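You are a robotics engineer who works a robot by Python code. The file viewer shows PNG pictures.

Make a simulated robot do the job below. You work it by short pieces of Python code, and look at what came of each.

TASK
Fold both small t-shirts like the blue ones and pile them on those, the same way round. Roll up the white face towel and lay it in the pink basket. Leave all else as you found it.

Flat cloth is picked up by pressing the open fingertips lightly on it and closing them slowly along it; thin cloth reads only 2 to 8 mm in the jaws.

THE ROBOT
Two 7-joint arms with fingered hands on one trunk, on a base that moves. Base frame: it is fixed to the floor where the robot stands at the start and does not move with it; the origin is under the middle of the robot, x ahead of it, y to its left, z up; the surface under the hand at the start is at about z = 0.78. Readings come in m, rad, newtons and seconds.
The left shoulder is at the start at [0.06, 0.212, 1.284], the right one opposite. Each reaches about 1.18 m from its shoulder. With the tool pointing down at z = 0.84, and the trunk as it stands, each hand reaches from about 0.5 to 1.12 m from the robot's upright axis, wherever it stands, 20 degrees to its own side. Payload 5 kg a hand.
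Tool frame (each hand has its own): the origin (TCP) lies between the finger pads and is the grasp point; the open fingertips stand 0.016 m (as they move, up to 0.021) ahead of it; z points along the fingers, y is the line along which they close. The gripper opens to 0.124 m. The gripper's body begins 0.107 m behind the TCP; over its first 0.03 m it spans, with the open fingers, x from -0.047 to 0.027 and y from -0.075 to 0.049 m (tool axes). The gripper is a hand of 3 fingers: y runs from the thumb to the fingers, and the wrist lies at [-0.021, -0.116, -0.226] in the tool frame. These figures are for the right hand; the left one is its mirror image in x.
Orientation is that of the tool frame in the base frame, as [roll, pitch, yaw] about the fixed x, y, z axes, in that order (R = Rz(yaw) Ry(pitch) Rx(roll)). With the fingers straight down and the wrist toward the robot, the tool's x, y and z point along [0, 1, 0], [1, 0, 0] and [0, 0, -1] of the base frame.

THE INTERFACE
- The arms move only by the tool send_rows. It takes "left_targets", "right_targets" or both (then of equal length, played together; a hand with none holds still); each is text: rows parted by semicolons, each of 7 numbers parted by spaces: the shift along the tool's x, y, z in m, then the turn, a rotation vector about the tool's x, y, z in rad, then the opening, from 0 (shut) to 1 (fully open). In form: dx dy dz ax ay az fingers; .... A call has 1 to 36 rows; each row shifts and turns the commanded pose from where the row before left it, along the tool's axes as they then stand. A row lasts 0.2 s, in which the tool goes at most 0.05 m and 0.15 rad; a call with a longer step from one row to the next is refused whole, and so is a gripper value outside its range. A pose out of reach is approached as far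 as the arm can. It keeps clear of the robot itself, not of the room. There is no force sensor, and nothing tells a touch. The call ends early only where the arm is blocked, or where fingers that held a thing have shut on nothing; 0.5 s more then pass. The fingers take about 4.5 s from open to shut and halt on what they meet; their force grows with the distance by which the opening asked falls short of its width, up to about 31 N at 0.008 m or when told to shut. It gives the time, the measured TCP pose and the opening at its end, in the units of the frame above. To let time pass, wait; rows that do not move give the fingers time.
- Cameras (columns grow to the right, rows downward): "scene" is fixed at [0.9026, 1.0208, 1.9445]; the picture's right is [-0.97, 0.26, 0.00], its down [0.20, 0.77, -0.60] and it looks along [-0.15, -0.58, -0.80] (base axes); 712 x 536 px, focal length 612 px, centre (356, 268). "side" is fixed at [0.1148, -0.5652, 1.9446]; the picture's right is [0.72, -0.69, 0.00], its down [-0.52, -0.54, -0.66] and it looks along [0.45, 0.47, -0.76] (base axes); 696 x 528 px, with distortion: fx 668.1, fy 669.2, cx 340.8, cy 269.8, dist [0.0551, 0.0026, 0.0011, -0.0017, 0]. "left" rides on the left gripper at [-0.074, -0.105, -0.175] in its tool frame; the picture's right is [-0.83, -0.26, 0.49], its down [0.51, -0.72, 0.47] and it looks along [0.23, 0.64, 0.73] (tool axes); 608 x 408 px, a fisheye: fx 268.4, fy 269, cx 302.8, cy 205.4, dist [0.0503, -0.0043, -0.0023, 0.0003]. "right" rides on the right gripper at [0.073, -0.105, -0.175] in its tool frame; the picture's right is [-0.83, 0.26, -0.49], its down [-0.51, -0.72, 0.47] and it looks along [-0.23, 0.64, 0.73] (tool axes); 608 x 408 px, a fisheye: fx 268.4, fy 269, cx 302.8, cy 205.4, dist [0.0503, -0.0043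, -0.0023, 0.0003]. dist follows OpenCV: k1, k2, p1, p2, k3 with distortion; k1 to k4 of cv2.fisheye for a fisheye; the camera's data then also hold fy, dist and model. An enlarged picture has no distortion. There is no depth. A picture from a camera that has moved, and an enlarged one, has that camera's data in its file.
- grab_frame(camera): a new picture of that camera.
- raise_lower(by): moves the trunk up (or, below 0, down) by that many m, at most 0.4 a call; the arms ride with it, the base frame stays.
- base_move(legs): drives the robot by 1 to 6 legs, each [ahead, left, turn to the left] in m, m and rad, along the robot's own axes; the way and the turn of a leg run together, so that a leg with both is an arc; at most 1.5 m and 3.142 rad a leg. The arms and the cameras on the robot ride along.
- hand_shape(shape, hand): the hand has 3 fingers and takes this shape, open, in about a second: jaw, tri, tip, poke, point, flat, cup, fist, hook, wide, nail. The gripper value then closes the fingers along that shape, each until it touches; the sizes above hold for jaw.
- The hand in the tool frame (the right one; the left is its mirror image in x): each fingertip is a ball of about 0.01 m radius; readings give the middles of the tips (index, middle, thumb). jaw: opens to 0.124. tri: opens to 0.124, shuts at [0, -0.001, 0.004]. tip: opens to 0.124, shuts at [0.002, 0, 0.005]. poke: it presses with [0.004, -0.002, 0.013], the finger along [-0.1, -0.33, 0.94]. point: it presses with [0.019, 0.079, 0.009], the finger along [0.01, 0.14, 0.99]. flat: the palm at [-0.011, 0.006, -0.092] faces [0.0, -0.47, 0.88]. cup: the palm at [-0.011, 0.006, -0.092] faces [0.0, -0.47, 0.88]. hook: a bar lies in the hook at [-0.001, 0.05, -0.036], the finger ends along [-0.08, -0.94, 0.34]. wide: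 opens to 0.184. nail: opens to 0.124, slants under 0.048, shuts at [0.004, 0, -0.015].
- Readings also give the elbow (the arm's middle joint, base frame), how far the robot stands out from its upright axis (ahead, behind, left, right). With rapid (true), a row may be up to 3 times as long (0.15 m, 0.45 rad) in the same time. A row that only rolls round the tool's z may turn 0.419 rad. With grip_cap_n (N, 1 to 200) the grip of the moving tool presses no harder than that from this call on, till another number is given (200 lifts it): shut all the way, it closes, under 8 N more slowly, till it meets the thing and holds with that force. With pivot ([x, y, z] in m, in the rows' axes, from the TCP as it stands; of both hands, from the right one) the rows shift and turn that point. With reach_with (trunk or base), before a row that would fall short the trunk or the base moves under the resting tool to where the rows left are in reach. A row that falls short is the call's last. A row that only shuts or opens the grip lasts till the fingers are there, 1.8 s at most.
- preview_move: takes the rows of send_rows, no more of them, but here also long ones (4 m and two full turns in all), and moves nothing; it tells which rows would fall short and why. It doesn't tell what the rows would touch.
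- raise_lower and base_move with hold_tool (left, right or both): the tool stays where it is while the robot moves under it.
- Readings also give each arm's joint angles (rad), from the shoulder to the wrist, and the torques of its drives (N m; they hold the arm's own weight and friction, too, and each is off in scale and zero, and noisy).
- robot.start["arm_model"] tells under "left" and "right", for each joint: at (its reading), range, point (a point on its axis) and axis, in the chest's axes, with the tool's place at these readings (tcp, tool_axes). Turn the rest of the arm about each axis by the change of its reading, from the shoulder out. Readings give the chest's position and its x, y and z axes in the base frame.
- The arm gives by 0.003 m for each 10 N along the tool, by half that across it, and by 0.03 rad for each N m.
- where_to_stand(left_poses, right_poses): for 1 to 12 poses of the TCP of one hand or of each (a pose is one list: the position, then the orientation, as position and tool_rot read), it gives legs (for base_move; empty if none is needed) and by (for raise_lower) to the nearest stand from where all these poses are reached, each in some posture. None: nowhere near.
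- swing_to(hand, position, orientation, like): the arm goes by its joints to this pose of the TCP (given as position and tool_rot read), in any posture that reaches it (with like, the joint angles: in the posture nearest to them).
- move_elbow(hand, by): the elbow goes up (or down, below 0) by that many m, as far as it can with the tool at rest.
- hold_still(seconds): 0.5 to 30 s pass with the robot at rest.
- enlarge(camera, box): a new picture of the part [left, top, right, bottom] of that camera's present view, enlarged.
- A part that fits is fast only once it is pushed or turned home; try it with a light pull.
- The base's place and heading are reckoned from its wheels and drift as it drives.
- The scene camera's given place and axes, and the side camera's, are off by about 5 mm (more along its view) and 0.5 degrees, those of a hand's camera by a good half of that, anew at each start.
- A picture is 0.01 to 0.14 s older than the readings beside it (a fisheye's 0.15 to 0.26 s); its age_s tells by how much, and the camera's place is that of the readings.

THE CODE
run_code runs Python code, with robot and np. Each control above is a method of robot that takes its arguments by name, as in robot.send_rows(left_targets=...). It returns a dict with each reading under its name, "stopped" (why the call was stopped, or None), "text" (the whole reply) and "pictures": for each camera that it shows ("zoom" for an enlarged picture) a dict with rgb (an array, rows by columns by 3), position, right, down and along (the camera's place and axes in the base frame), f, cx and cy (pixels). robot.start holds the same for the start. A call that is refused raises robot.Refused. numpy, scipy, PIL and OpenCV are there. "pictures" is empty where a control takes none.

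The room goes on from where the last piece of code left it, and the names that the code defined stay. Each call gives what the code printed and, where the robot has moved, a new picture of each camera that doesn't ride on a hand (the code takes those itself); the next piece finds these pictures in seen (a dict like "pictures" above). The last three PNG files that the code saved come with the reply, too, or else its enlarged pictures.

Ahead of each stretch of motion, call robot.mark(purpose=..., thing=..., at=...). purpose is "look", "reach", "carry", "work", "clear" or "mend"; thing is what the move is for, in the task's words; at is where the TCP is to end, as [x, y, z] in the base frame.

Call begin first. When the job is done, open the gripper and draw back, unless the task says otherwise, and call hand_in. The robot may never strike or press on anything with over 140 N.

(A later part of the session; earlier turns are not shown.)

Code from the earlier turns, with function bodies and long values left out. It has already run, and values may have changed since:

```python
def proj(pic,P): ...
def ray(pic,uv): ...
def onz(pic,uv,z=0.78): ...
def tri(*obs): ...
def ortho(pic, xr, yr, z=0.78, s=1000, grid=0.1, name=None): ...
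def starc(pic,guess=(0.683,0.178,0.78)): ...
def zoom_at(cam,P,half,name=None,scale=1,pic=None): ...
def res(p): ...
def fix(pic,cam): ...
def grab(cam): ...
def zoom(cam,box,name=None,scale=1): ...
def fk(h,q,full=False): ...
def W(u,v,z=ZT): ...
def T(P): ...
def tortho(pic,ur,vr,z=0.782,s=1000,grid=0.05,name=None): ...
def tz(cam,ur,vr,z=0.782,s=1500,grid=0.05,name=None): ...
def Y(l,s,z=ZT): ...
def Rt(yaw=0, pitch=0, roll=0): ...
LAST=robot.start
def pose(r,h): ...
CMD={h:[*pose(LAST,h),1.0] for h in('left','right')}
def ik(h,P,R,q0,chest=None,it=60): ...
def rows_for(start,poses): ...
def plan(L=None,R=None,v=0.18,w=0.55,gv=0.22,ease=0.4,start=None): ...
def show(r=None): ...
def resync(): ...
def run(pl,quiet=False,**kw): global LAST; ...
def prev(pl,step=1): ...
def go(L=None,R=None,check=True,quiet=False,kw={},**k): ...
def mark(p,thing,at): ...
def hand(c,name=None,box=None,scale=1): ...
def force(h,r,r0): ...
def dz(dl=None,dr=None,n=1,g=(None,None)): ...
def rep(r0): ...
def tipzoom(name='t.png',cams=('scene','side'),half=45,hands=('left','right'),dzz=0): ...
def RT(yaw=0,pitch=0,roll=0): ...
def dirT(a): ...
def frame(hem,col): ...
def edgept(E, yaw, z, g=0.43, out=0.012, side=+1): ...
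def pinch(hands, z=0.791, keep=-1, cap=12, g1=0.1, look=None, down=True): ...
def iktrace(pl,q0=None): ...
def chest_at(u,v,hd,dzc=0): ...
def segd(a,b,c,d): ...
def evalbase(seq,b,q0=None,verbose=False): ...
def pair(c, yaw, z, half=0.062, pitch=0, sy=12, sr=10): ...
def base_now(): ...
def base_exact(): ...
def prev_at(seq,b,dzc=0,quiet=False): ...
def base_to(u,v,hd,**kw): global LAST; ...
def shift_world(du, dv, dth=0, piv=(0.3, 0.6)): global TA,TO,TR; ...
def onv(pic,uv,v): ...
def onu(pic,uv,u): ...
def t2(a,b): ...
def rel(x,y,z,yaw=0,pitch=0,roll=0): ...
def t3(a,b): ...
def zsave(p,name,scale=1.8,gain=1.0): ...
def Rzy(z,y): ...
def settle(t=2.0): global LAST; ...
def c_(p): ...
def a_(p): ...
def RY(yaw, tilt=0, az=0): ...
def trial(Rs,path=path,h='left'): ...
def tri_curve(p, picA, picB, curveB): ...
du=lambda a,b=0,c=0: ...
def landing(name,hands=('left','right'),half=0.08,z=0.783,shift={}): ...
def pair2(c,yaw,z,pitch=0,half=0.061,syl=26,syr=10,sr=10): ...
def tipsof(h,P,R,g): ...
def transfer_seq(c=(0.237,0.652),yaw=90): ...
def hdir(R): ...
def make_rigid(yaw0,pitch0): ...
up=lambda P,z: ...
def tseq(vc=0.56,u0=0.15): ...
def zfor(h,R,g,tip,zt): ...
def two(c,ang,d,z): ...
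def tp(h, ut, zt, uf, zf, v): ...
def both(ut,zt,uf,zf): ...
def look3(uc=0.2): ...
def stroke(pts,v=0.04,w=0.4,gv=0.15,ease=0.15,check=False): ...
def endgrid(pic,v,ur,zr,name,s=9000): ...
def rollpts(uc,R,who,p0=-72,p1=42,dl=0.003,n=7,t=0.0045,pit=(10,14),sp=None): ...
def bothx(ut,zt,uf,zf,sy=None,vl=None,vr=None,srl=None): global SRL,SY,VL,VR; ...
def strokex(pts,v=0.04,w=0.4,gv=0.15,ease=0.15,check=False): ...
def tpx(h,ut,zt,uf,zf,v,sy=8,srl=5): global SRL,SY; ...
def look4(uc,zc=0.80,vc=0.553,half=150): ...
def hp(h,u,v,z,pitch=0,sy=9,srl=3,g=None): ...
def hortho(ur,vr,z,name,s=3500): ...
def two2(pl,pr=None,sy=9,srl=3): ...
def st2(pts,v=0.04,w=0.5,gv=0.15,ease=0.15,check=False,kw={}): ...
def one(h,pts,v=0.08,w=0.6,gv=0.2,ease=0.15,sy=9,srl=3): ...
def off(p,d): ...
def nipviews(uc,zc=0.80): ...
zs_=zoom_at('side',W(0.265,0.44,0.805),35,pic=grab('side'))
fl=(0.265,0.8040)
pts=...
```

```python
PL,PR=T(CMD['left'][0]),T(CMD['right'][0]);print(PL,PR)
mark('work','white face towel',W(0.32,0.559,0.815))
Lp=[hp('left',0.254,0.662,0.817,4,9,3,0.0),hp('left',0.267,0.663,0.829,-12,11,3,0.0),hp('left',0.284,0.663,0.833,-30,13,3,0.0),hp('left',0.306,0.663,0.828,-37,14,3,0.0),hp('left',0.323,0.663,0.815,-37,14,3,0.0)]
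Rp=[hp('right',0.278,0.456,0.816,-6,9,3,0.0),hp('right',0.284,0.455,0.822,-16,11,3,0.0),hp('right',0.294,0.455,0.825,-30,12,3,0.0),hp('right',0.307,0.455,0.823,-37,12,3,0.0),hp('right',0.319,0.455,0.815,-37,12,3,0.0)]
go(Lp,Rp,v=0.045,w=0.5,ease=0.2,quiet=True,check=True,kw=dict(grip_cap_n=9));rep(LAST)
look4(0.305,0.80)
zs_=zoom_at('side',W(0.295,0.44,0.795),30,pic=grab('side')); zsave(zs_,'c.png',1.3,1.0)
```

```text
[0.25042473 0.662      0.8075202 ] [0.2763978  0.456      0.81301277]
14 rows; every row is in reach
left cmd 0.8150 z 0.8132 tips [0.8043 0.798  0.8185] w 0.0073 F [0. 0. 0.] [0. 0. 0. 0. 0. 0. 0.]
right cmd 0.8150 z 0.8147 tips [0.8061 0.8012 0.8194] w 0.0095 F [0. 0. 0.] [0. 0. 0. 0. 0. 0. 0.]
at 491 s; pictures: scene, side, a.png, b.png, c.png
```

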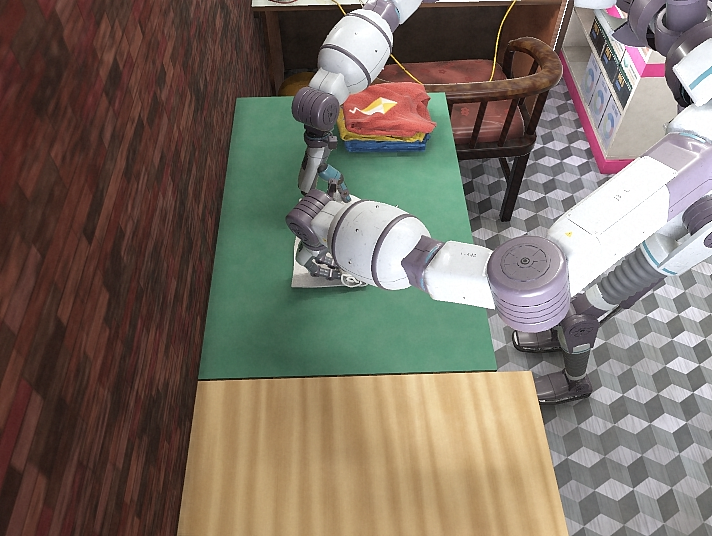

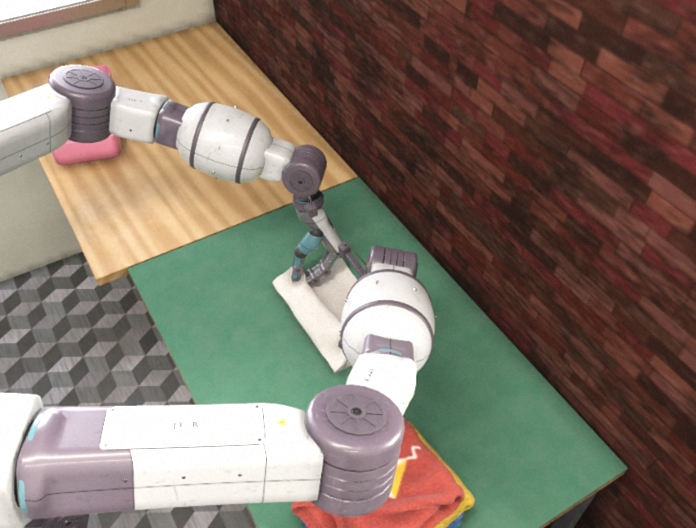

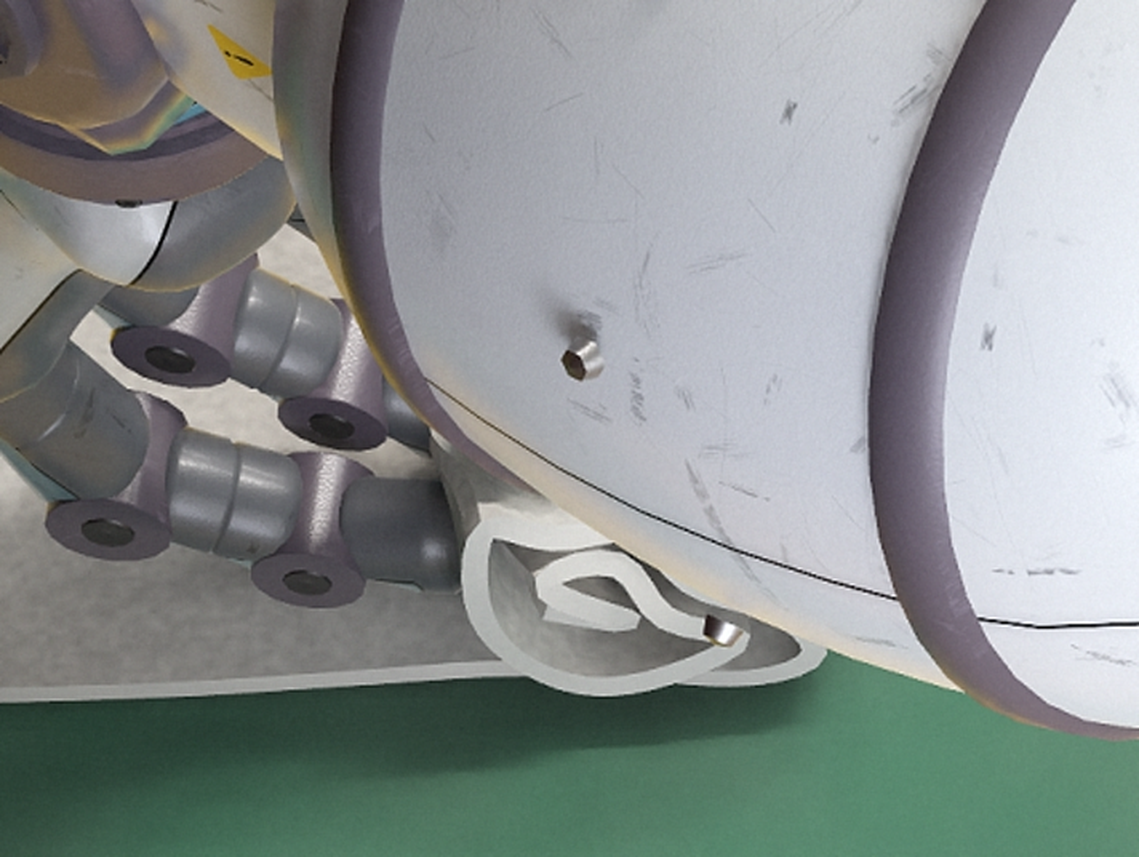

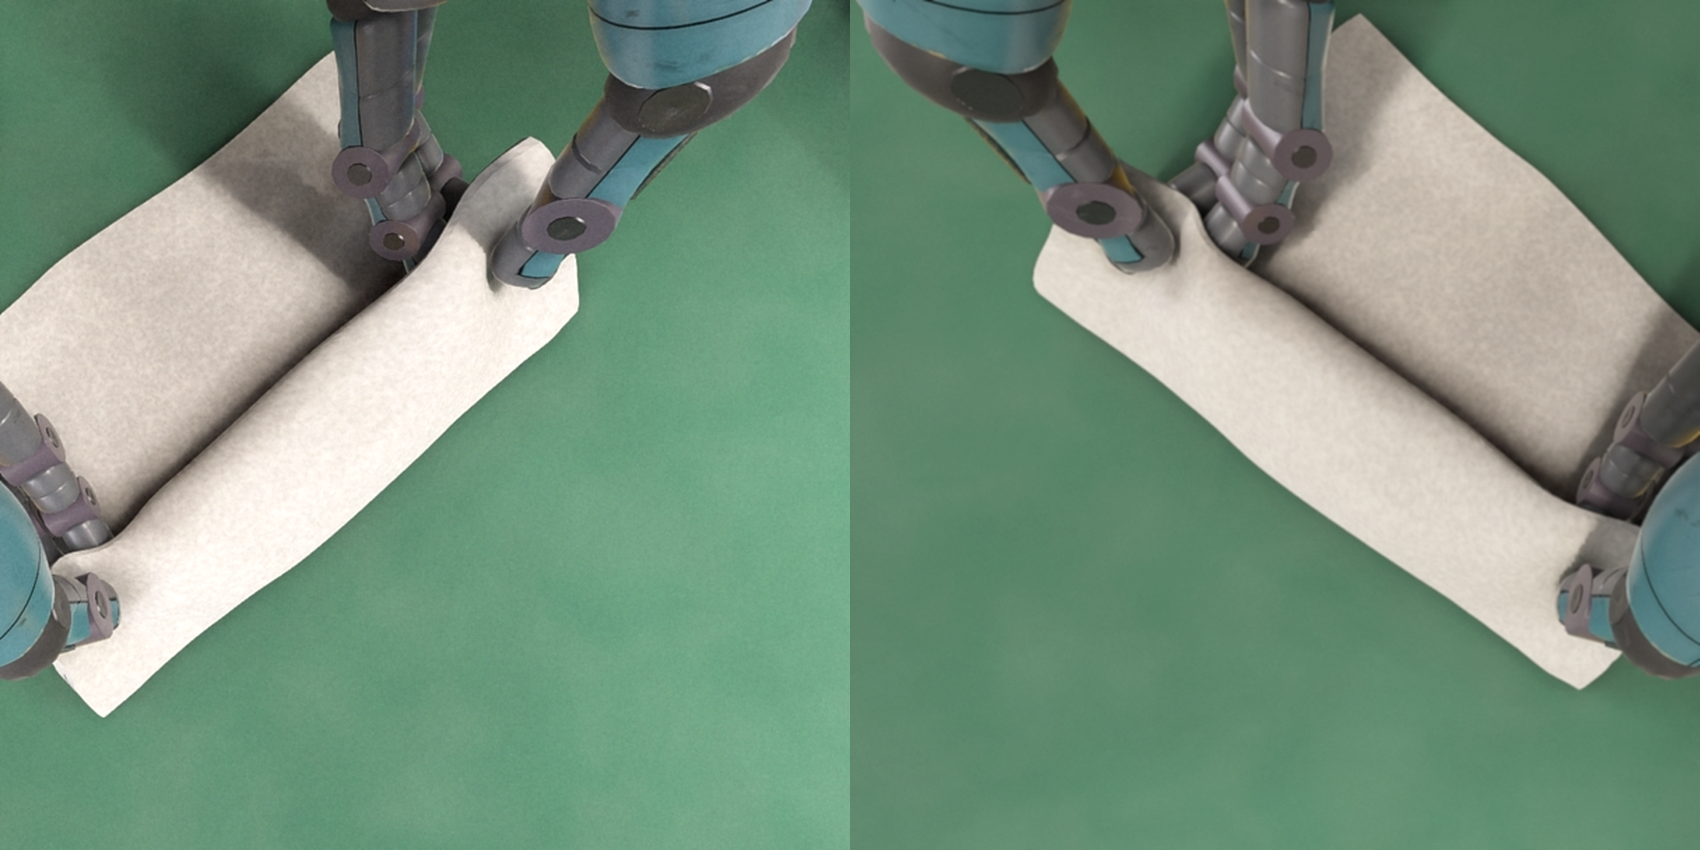

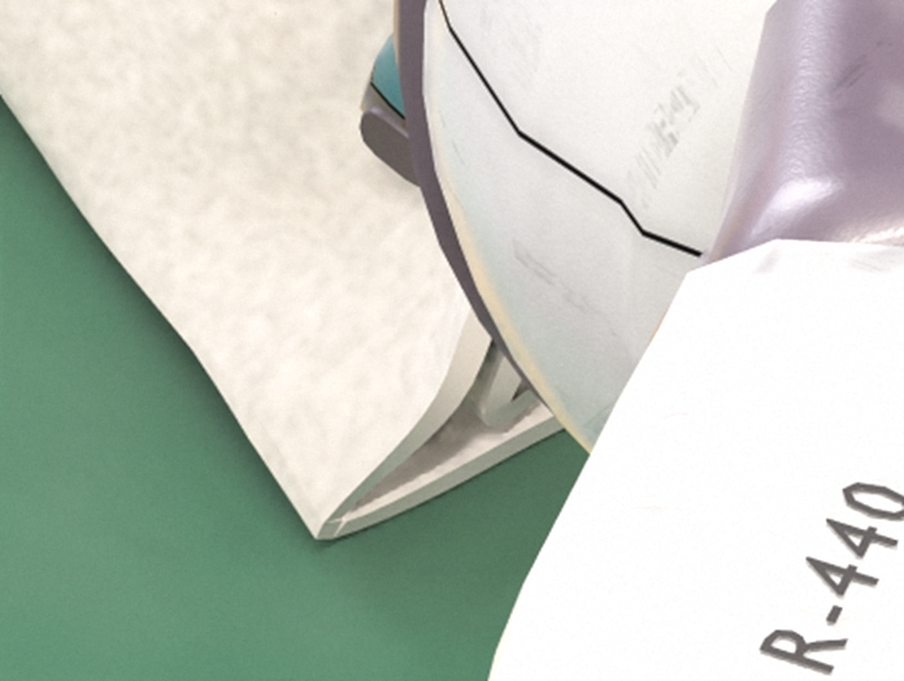

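```python
mark('work','white face towel',W(0.306,0.559,0.816))
go([hp('left',0.312,0.662,0.816,-38,13,3,0.0)],[hp('right',0.299,0.456,0.816,-38,12,3,0.0)],v=0.035,ease=0.15,quiet=True,check=False)
look4(0.29,0.80)
zs_=zoom_at('side',W(0.285,0.44,0.795),30,pic=grab('side')); zsave(zs_,'c.png',1.3,1.0)
```

```text
at 494 s; pictures: scene, side, a.png, b.png, c.png
```

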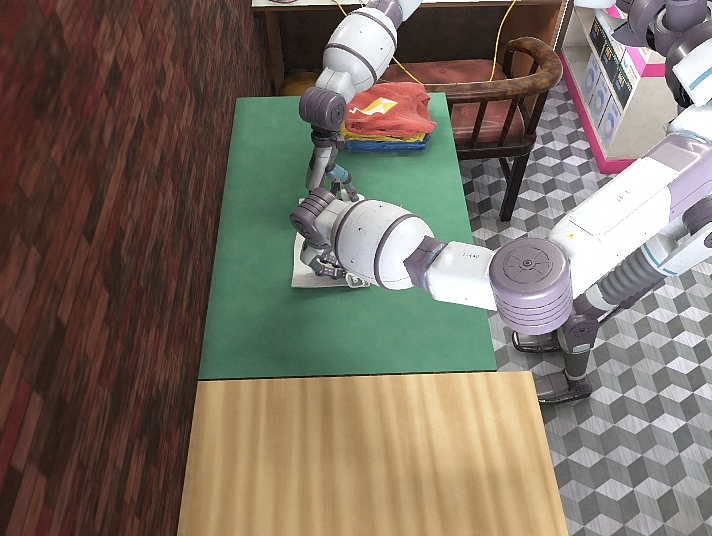

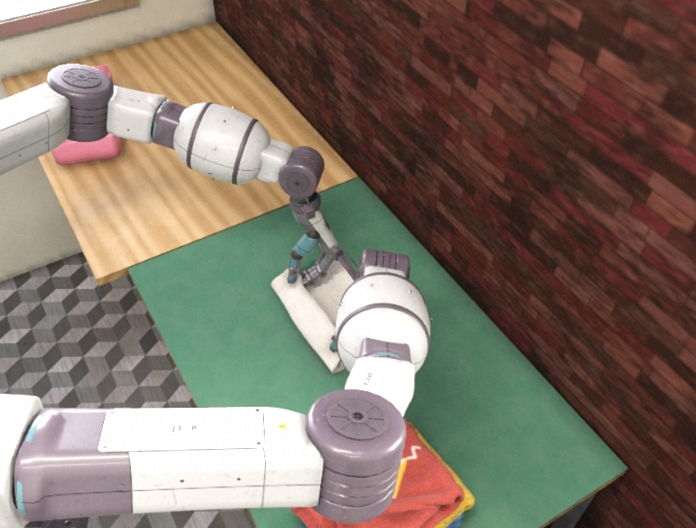

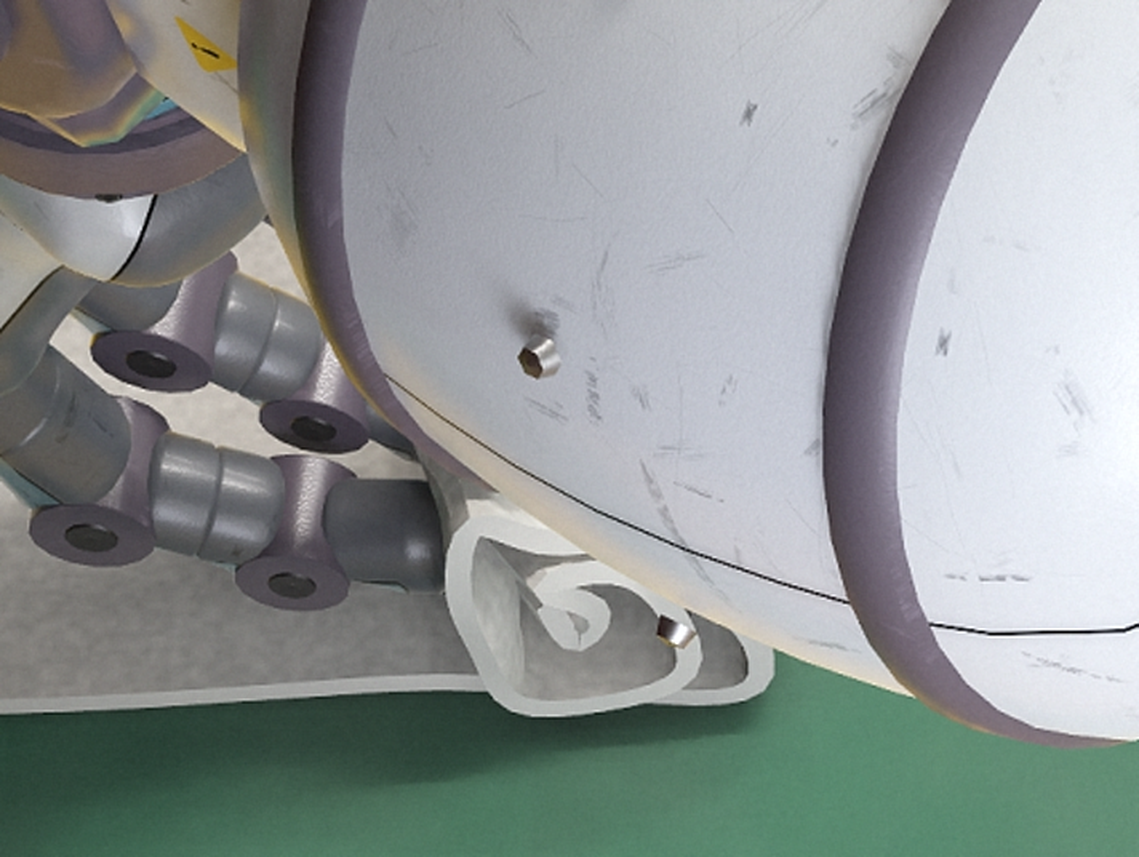

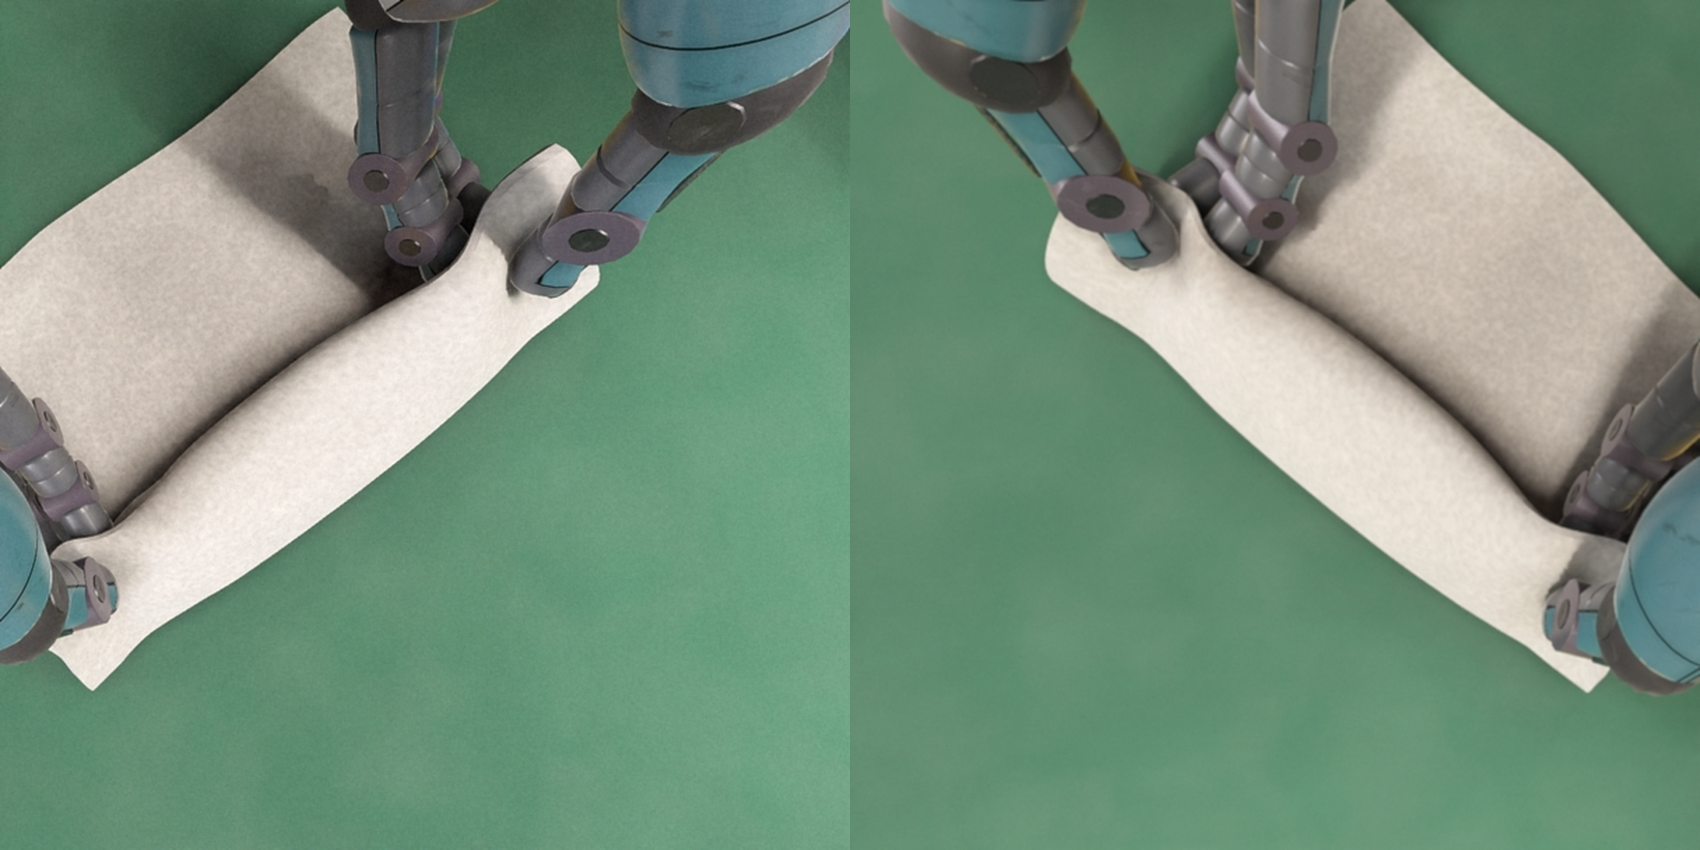

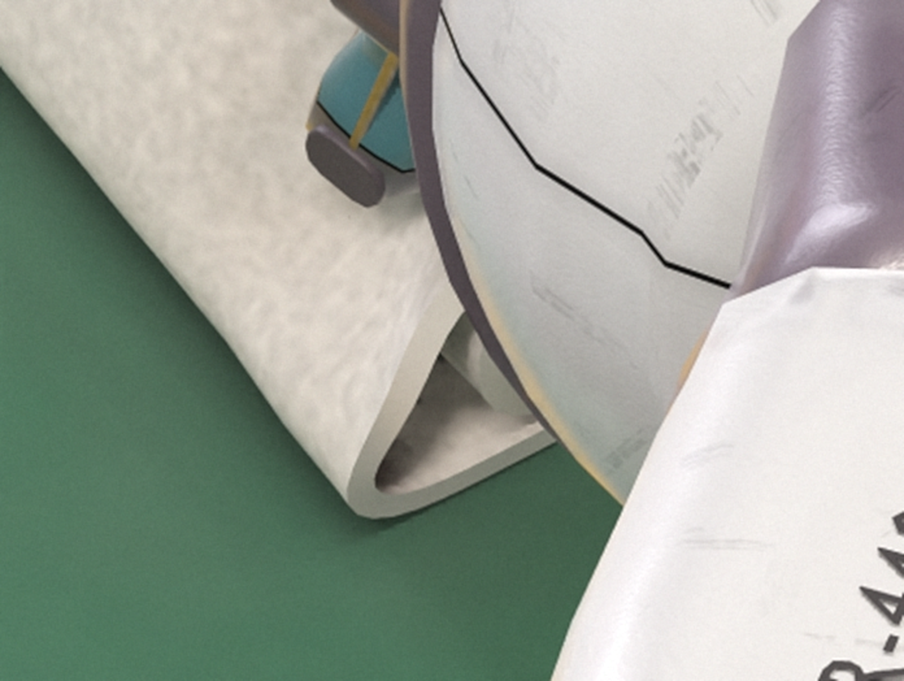

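```python
mark('work','white face towel',W(0.333,0.559,0.818))
pts=[((0.307,0.8195,0.331,0.800),(0.300,0.8195,0.324,0.800),13,3),((0.309,0.816,0.343,0.800),(0.302,0.816,0.336,0.800),12,3),((0.309,0.8125,0.358,0.804),(0.303,0.8125,0.354,0.804),10,3),((0.308,0.8115,0.359,0.821),(0.302,0.8115,0.355,0.821),9,3)]
st2(pts,v=0.045,w=0.55,gv=0.15,kw=dict(grip_cap_n=12));rep(LAST)
look4(0.305,0.80)
p=tz('scene',(0.22,0.46),(0.38,0.74),0.795,3000,0.02,'c.png')
```

```text
left cmd 0.8215 z 0.8207 tips [0.821  0.8205 0.8109] w 0.0302 F [0. 0. 0.] [0. 0. 0. 0. 0. 0. 0.]
right cmd 0.8205 z 0.8209 tips [0.821  0.8209 0.8106] w 0.0316 F [0. 0. 0.] [0. 0. 0. 0. 0. 0. 0.]
at 497 s; pictures: scene, side, a.png, b.png, c.png
```

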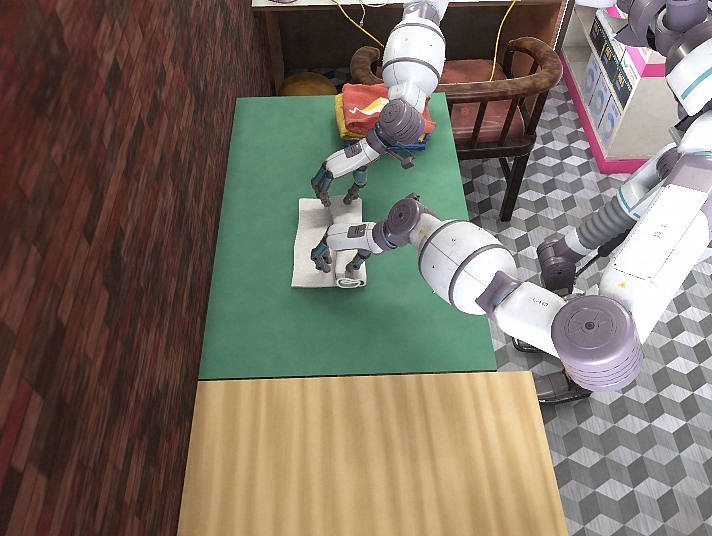

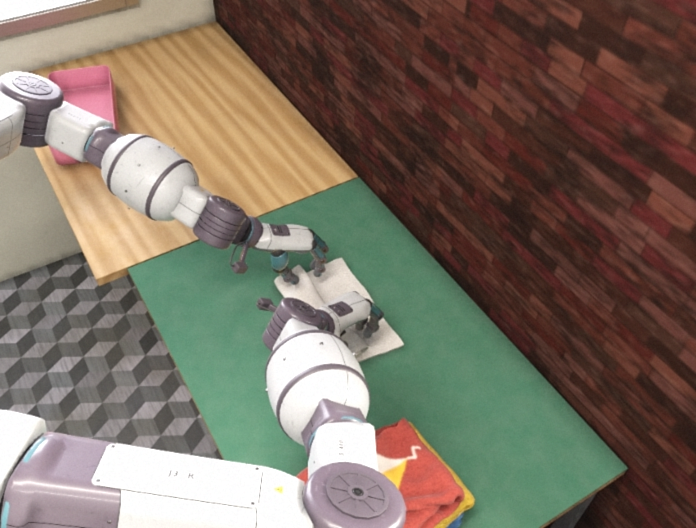

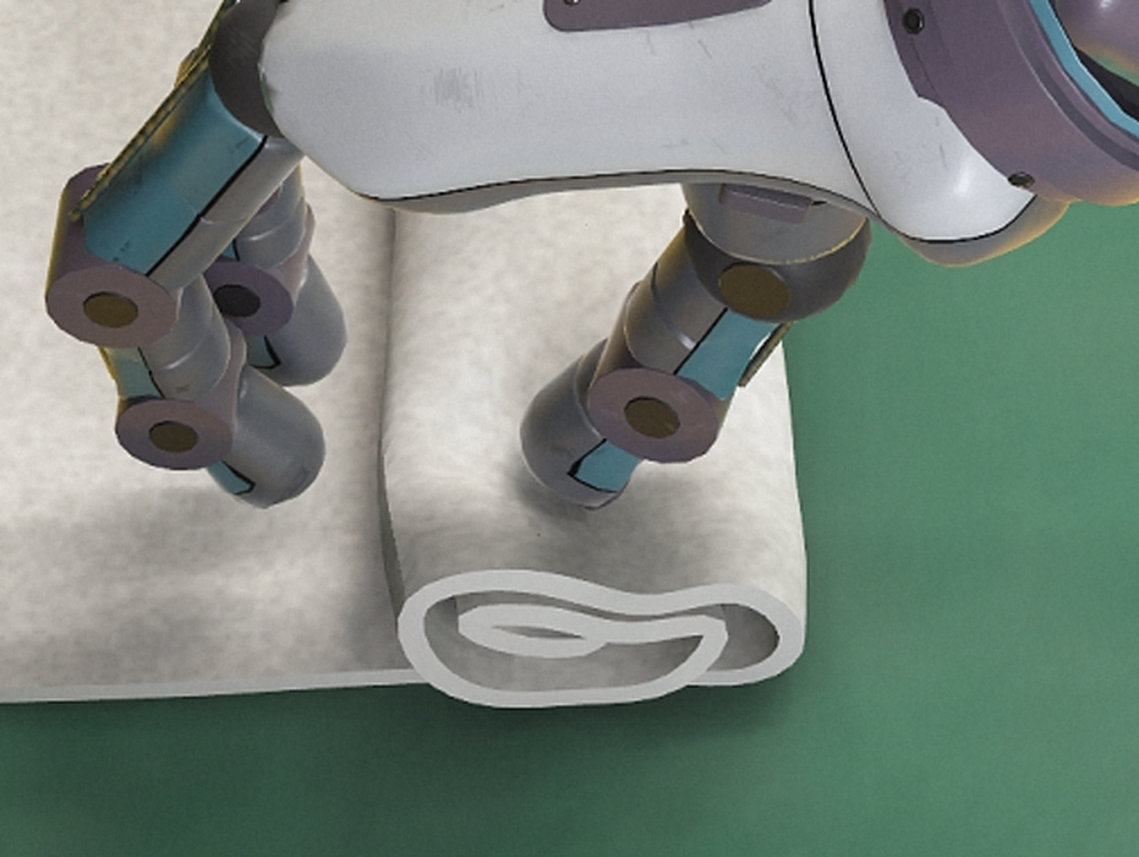

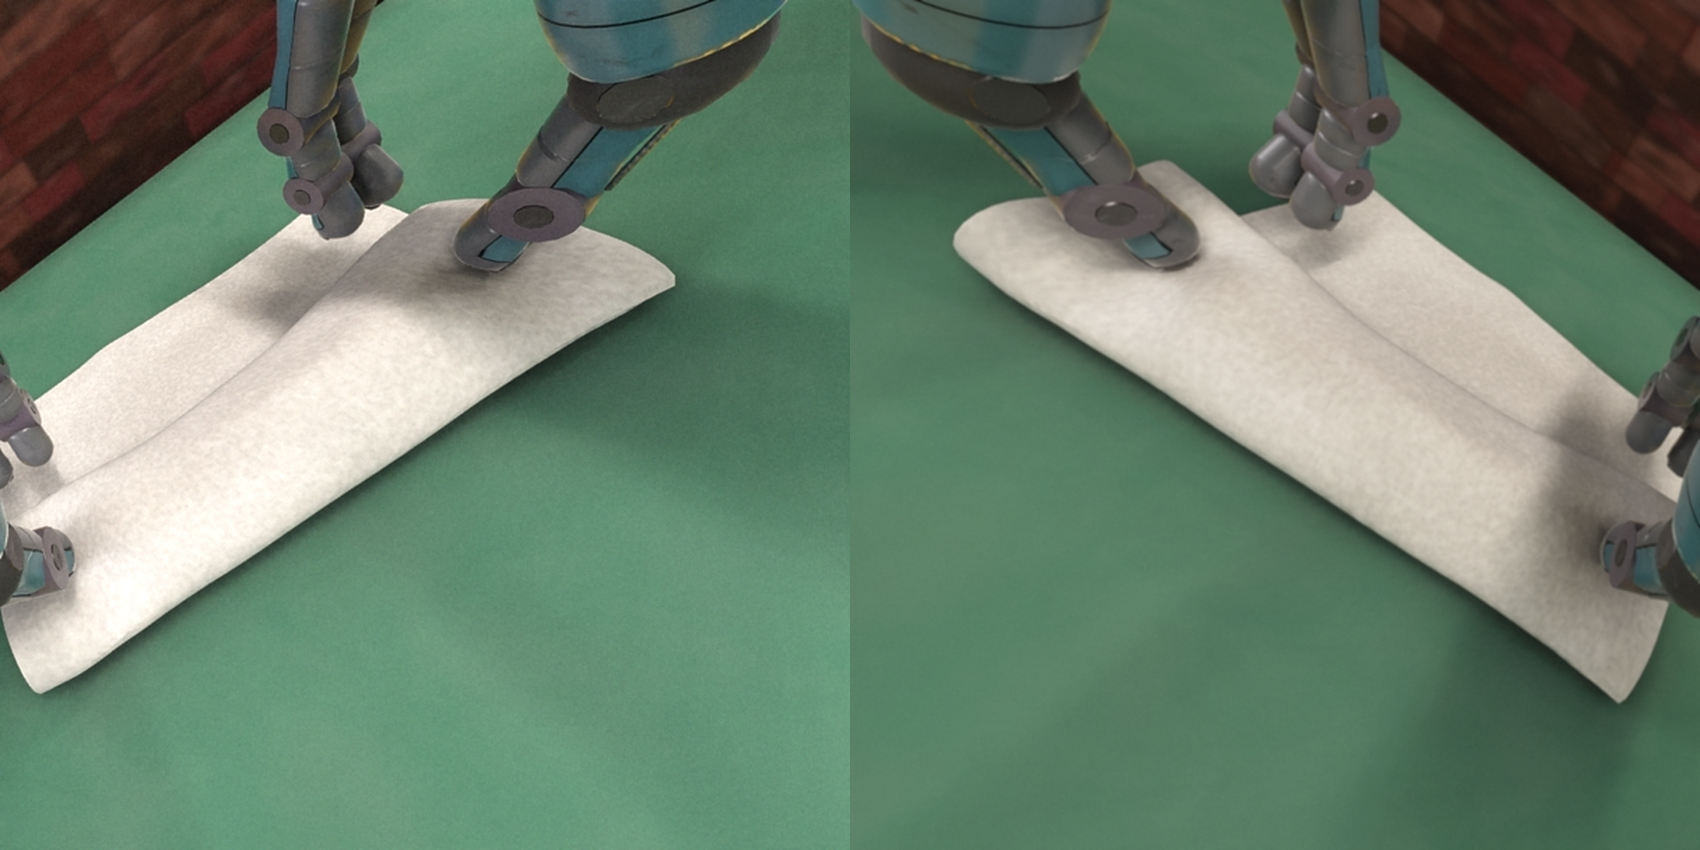

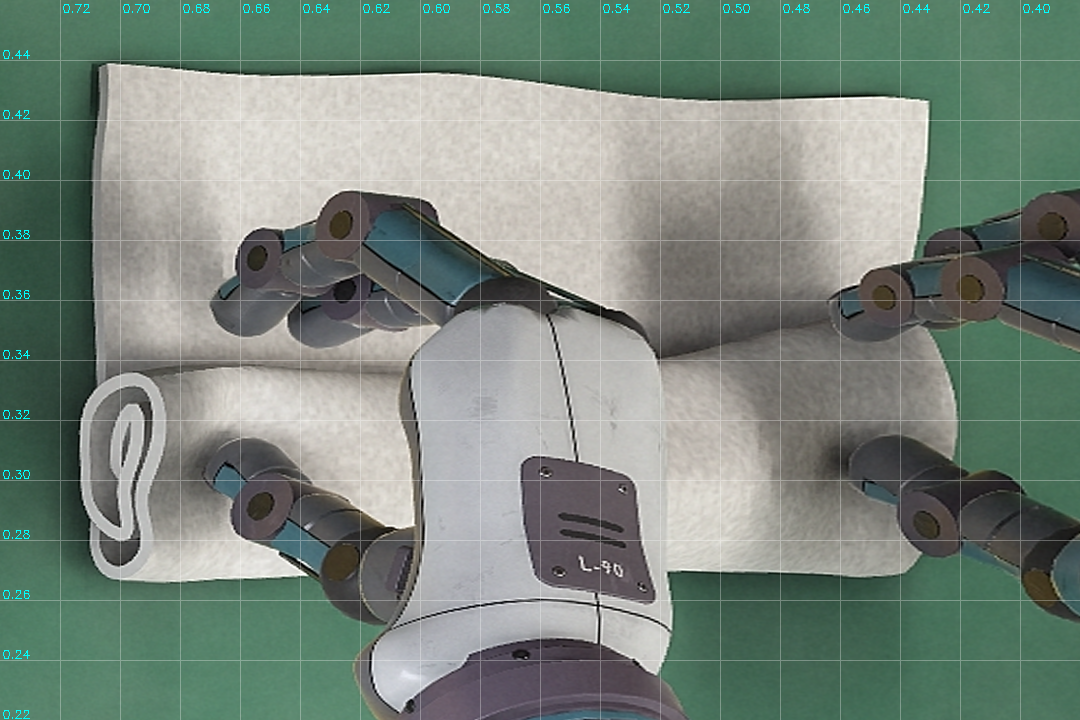

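```python
zs_=zoom_at('side',W(0.315,0.43,0.795),28,pic=grab('side')); zsave(zs_,'a.png',1.3,1.15)
zs2=zoom_at('scene',W(0.31,0.46,0.80),34,pic=grab('scene')); zsave(zs2,'b.png',1.3,1.0)
hortho((0.24,0.38),(0.39,0.73),0.795,'c.png')
```

```text
at 497 s; pictures: a.png, b.png, c.png
```

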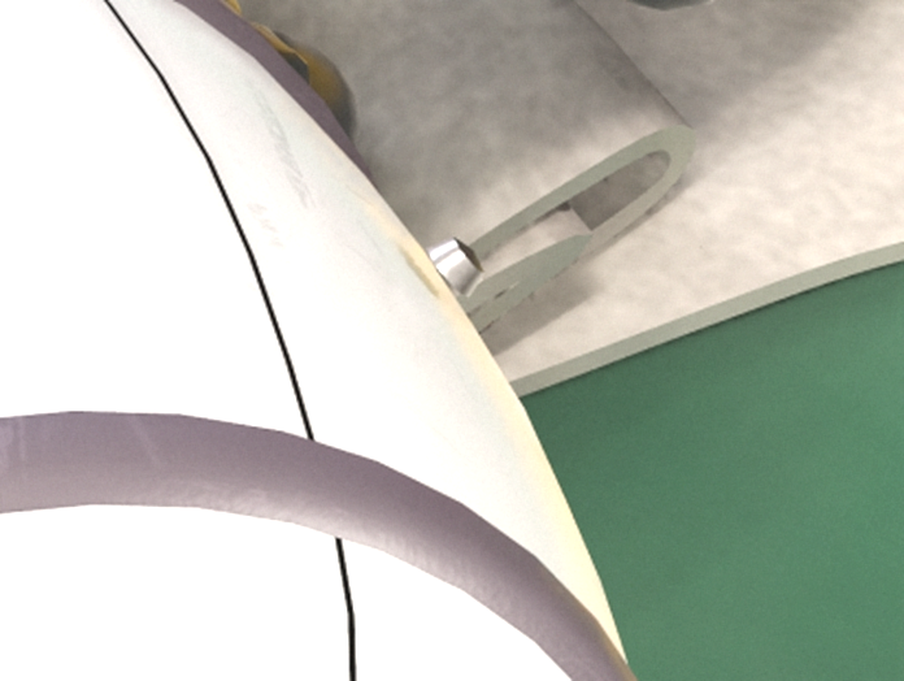

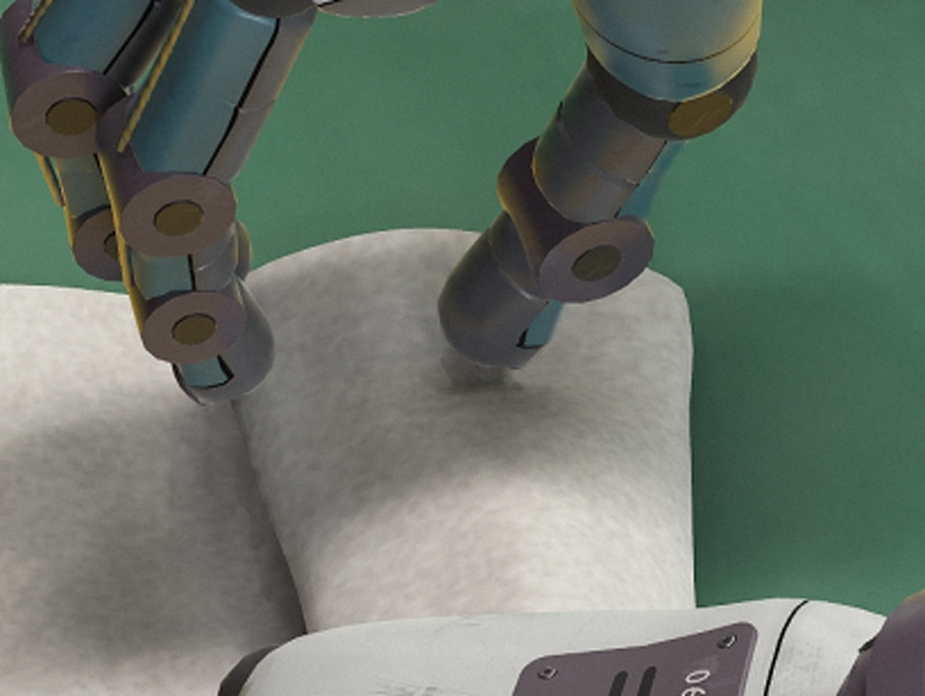

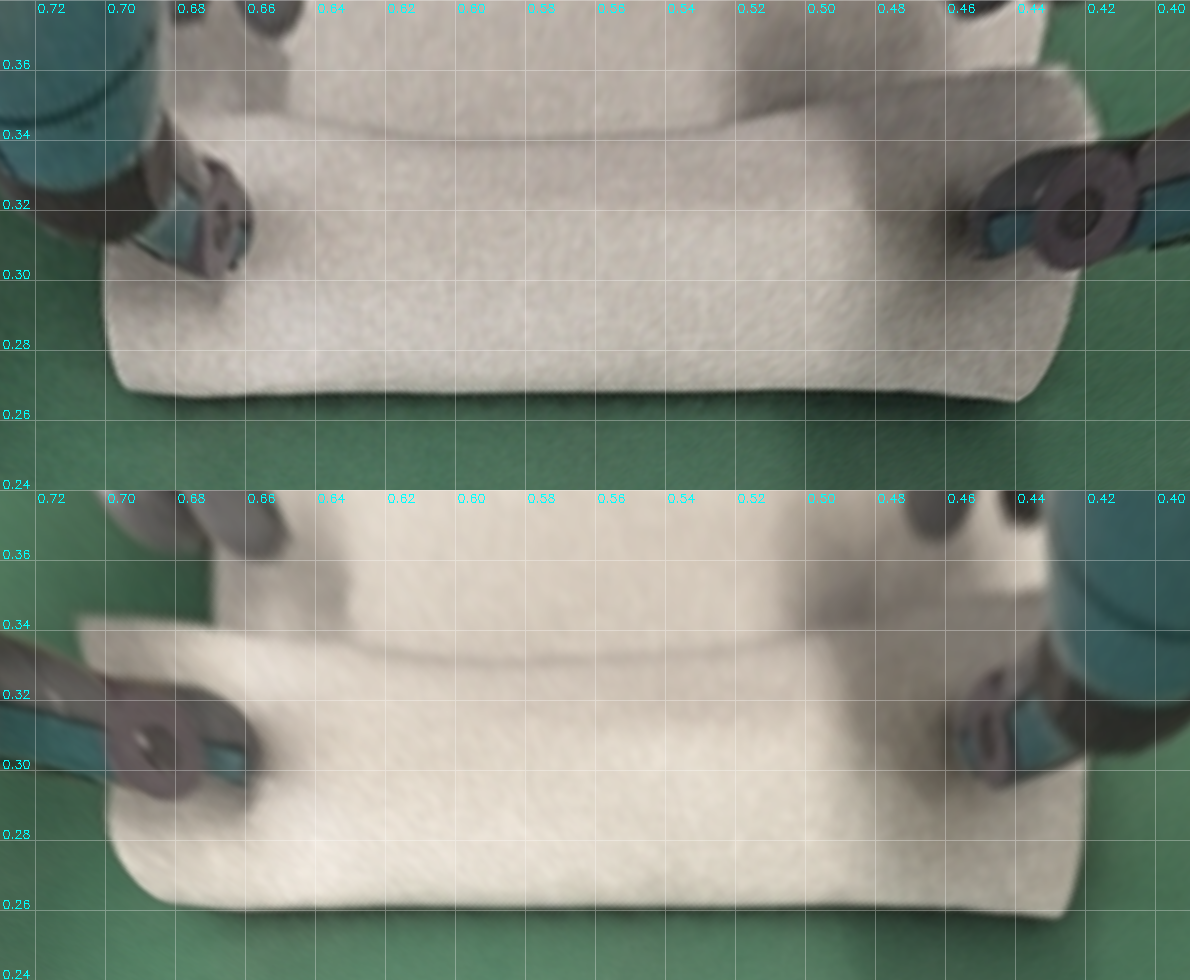

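```python
mark('work','white face towel',W(0.29,0.559,0.812))
pts=[((0.306,0.8115,0.335,0.819),(0.302,0.8115,0.341,0.817)),((0.304,0.8115,0.328,0.8045),(0.302,0.8115,0.337,0.8015))]
st2(pts,v=0.04,w=0.55,gv=0.15);rep(LAST)
fl=(0.328,0.8040);fr=(0.337,0.8012)
pts=[((0.294,0.824)+fl,(0.292,0.822)+fr),((0.268,0.824)+fl,(0.262,0.821)+fr),((0.251,0.810)+fl,(0.245,0.808)+fr)]
st2(pts,v=0.06,w=0.55,gv=0.2);rep(LAST)
look4(0.30,0.80)
hortho((0.22,0.38),(0.39,0.73),0.792,'c.png')
```

```text
left cmd 0.8135 z 0.8136 tips [0.8096 0.8074 0.8138] w 0.0103 F [0. 0. 0.] [0. 0. 0. 0. 0. 0. 0.]
right cmd 0.8110 z 0.8114 tips [0.8051 0.8037 0.8106] w 0.0084 F [0. 0. 0.] [0. 0. 0. 0. 0. 0. 0.]
left cmd 0.8125 z 0.8114 tips [0.805  0.8049 0.809 ] w 0.0608 F [0. 0. 0.] [0. 0. 0. 0. 0. 0. 0.]
right cmd 0.8091 z 0.8099 tips [0.8031 0.8015 0.8088] w 0.0618 F [0. 0. 0.] [0. 0. 0. 0. 0. 0. 0.]
at 503 s; pictures: scene, side, a.png, b.png, c.png
```

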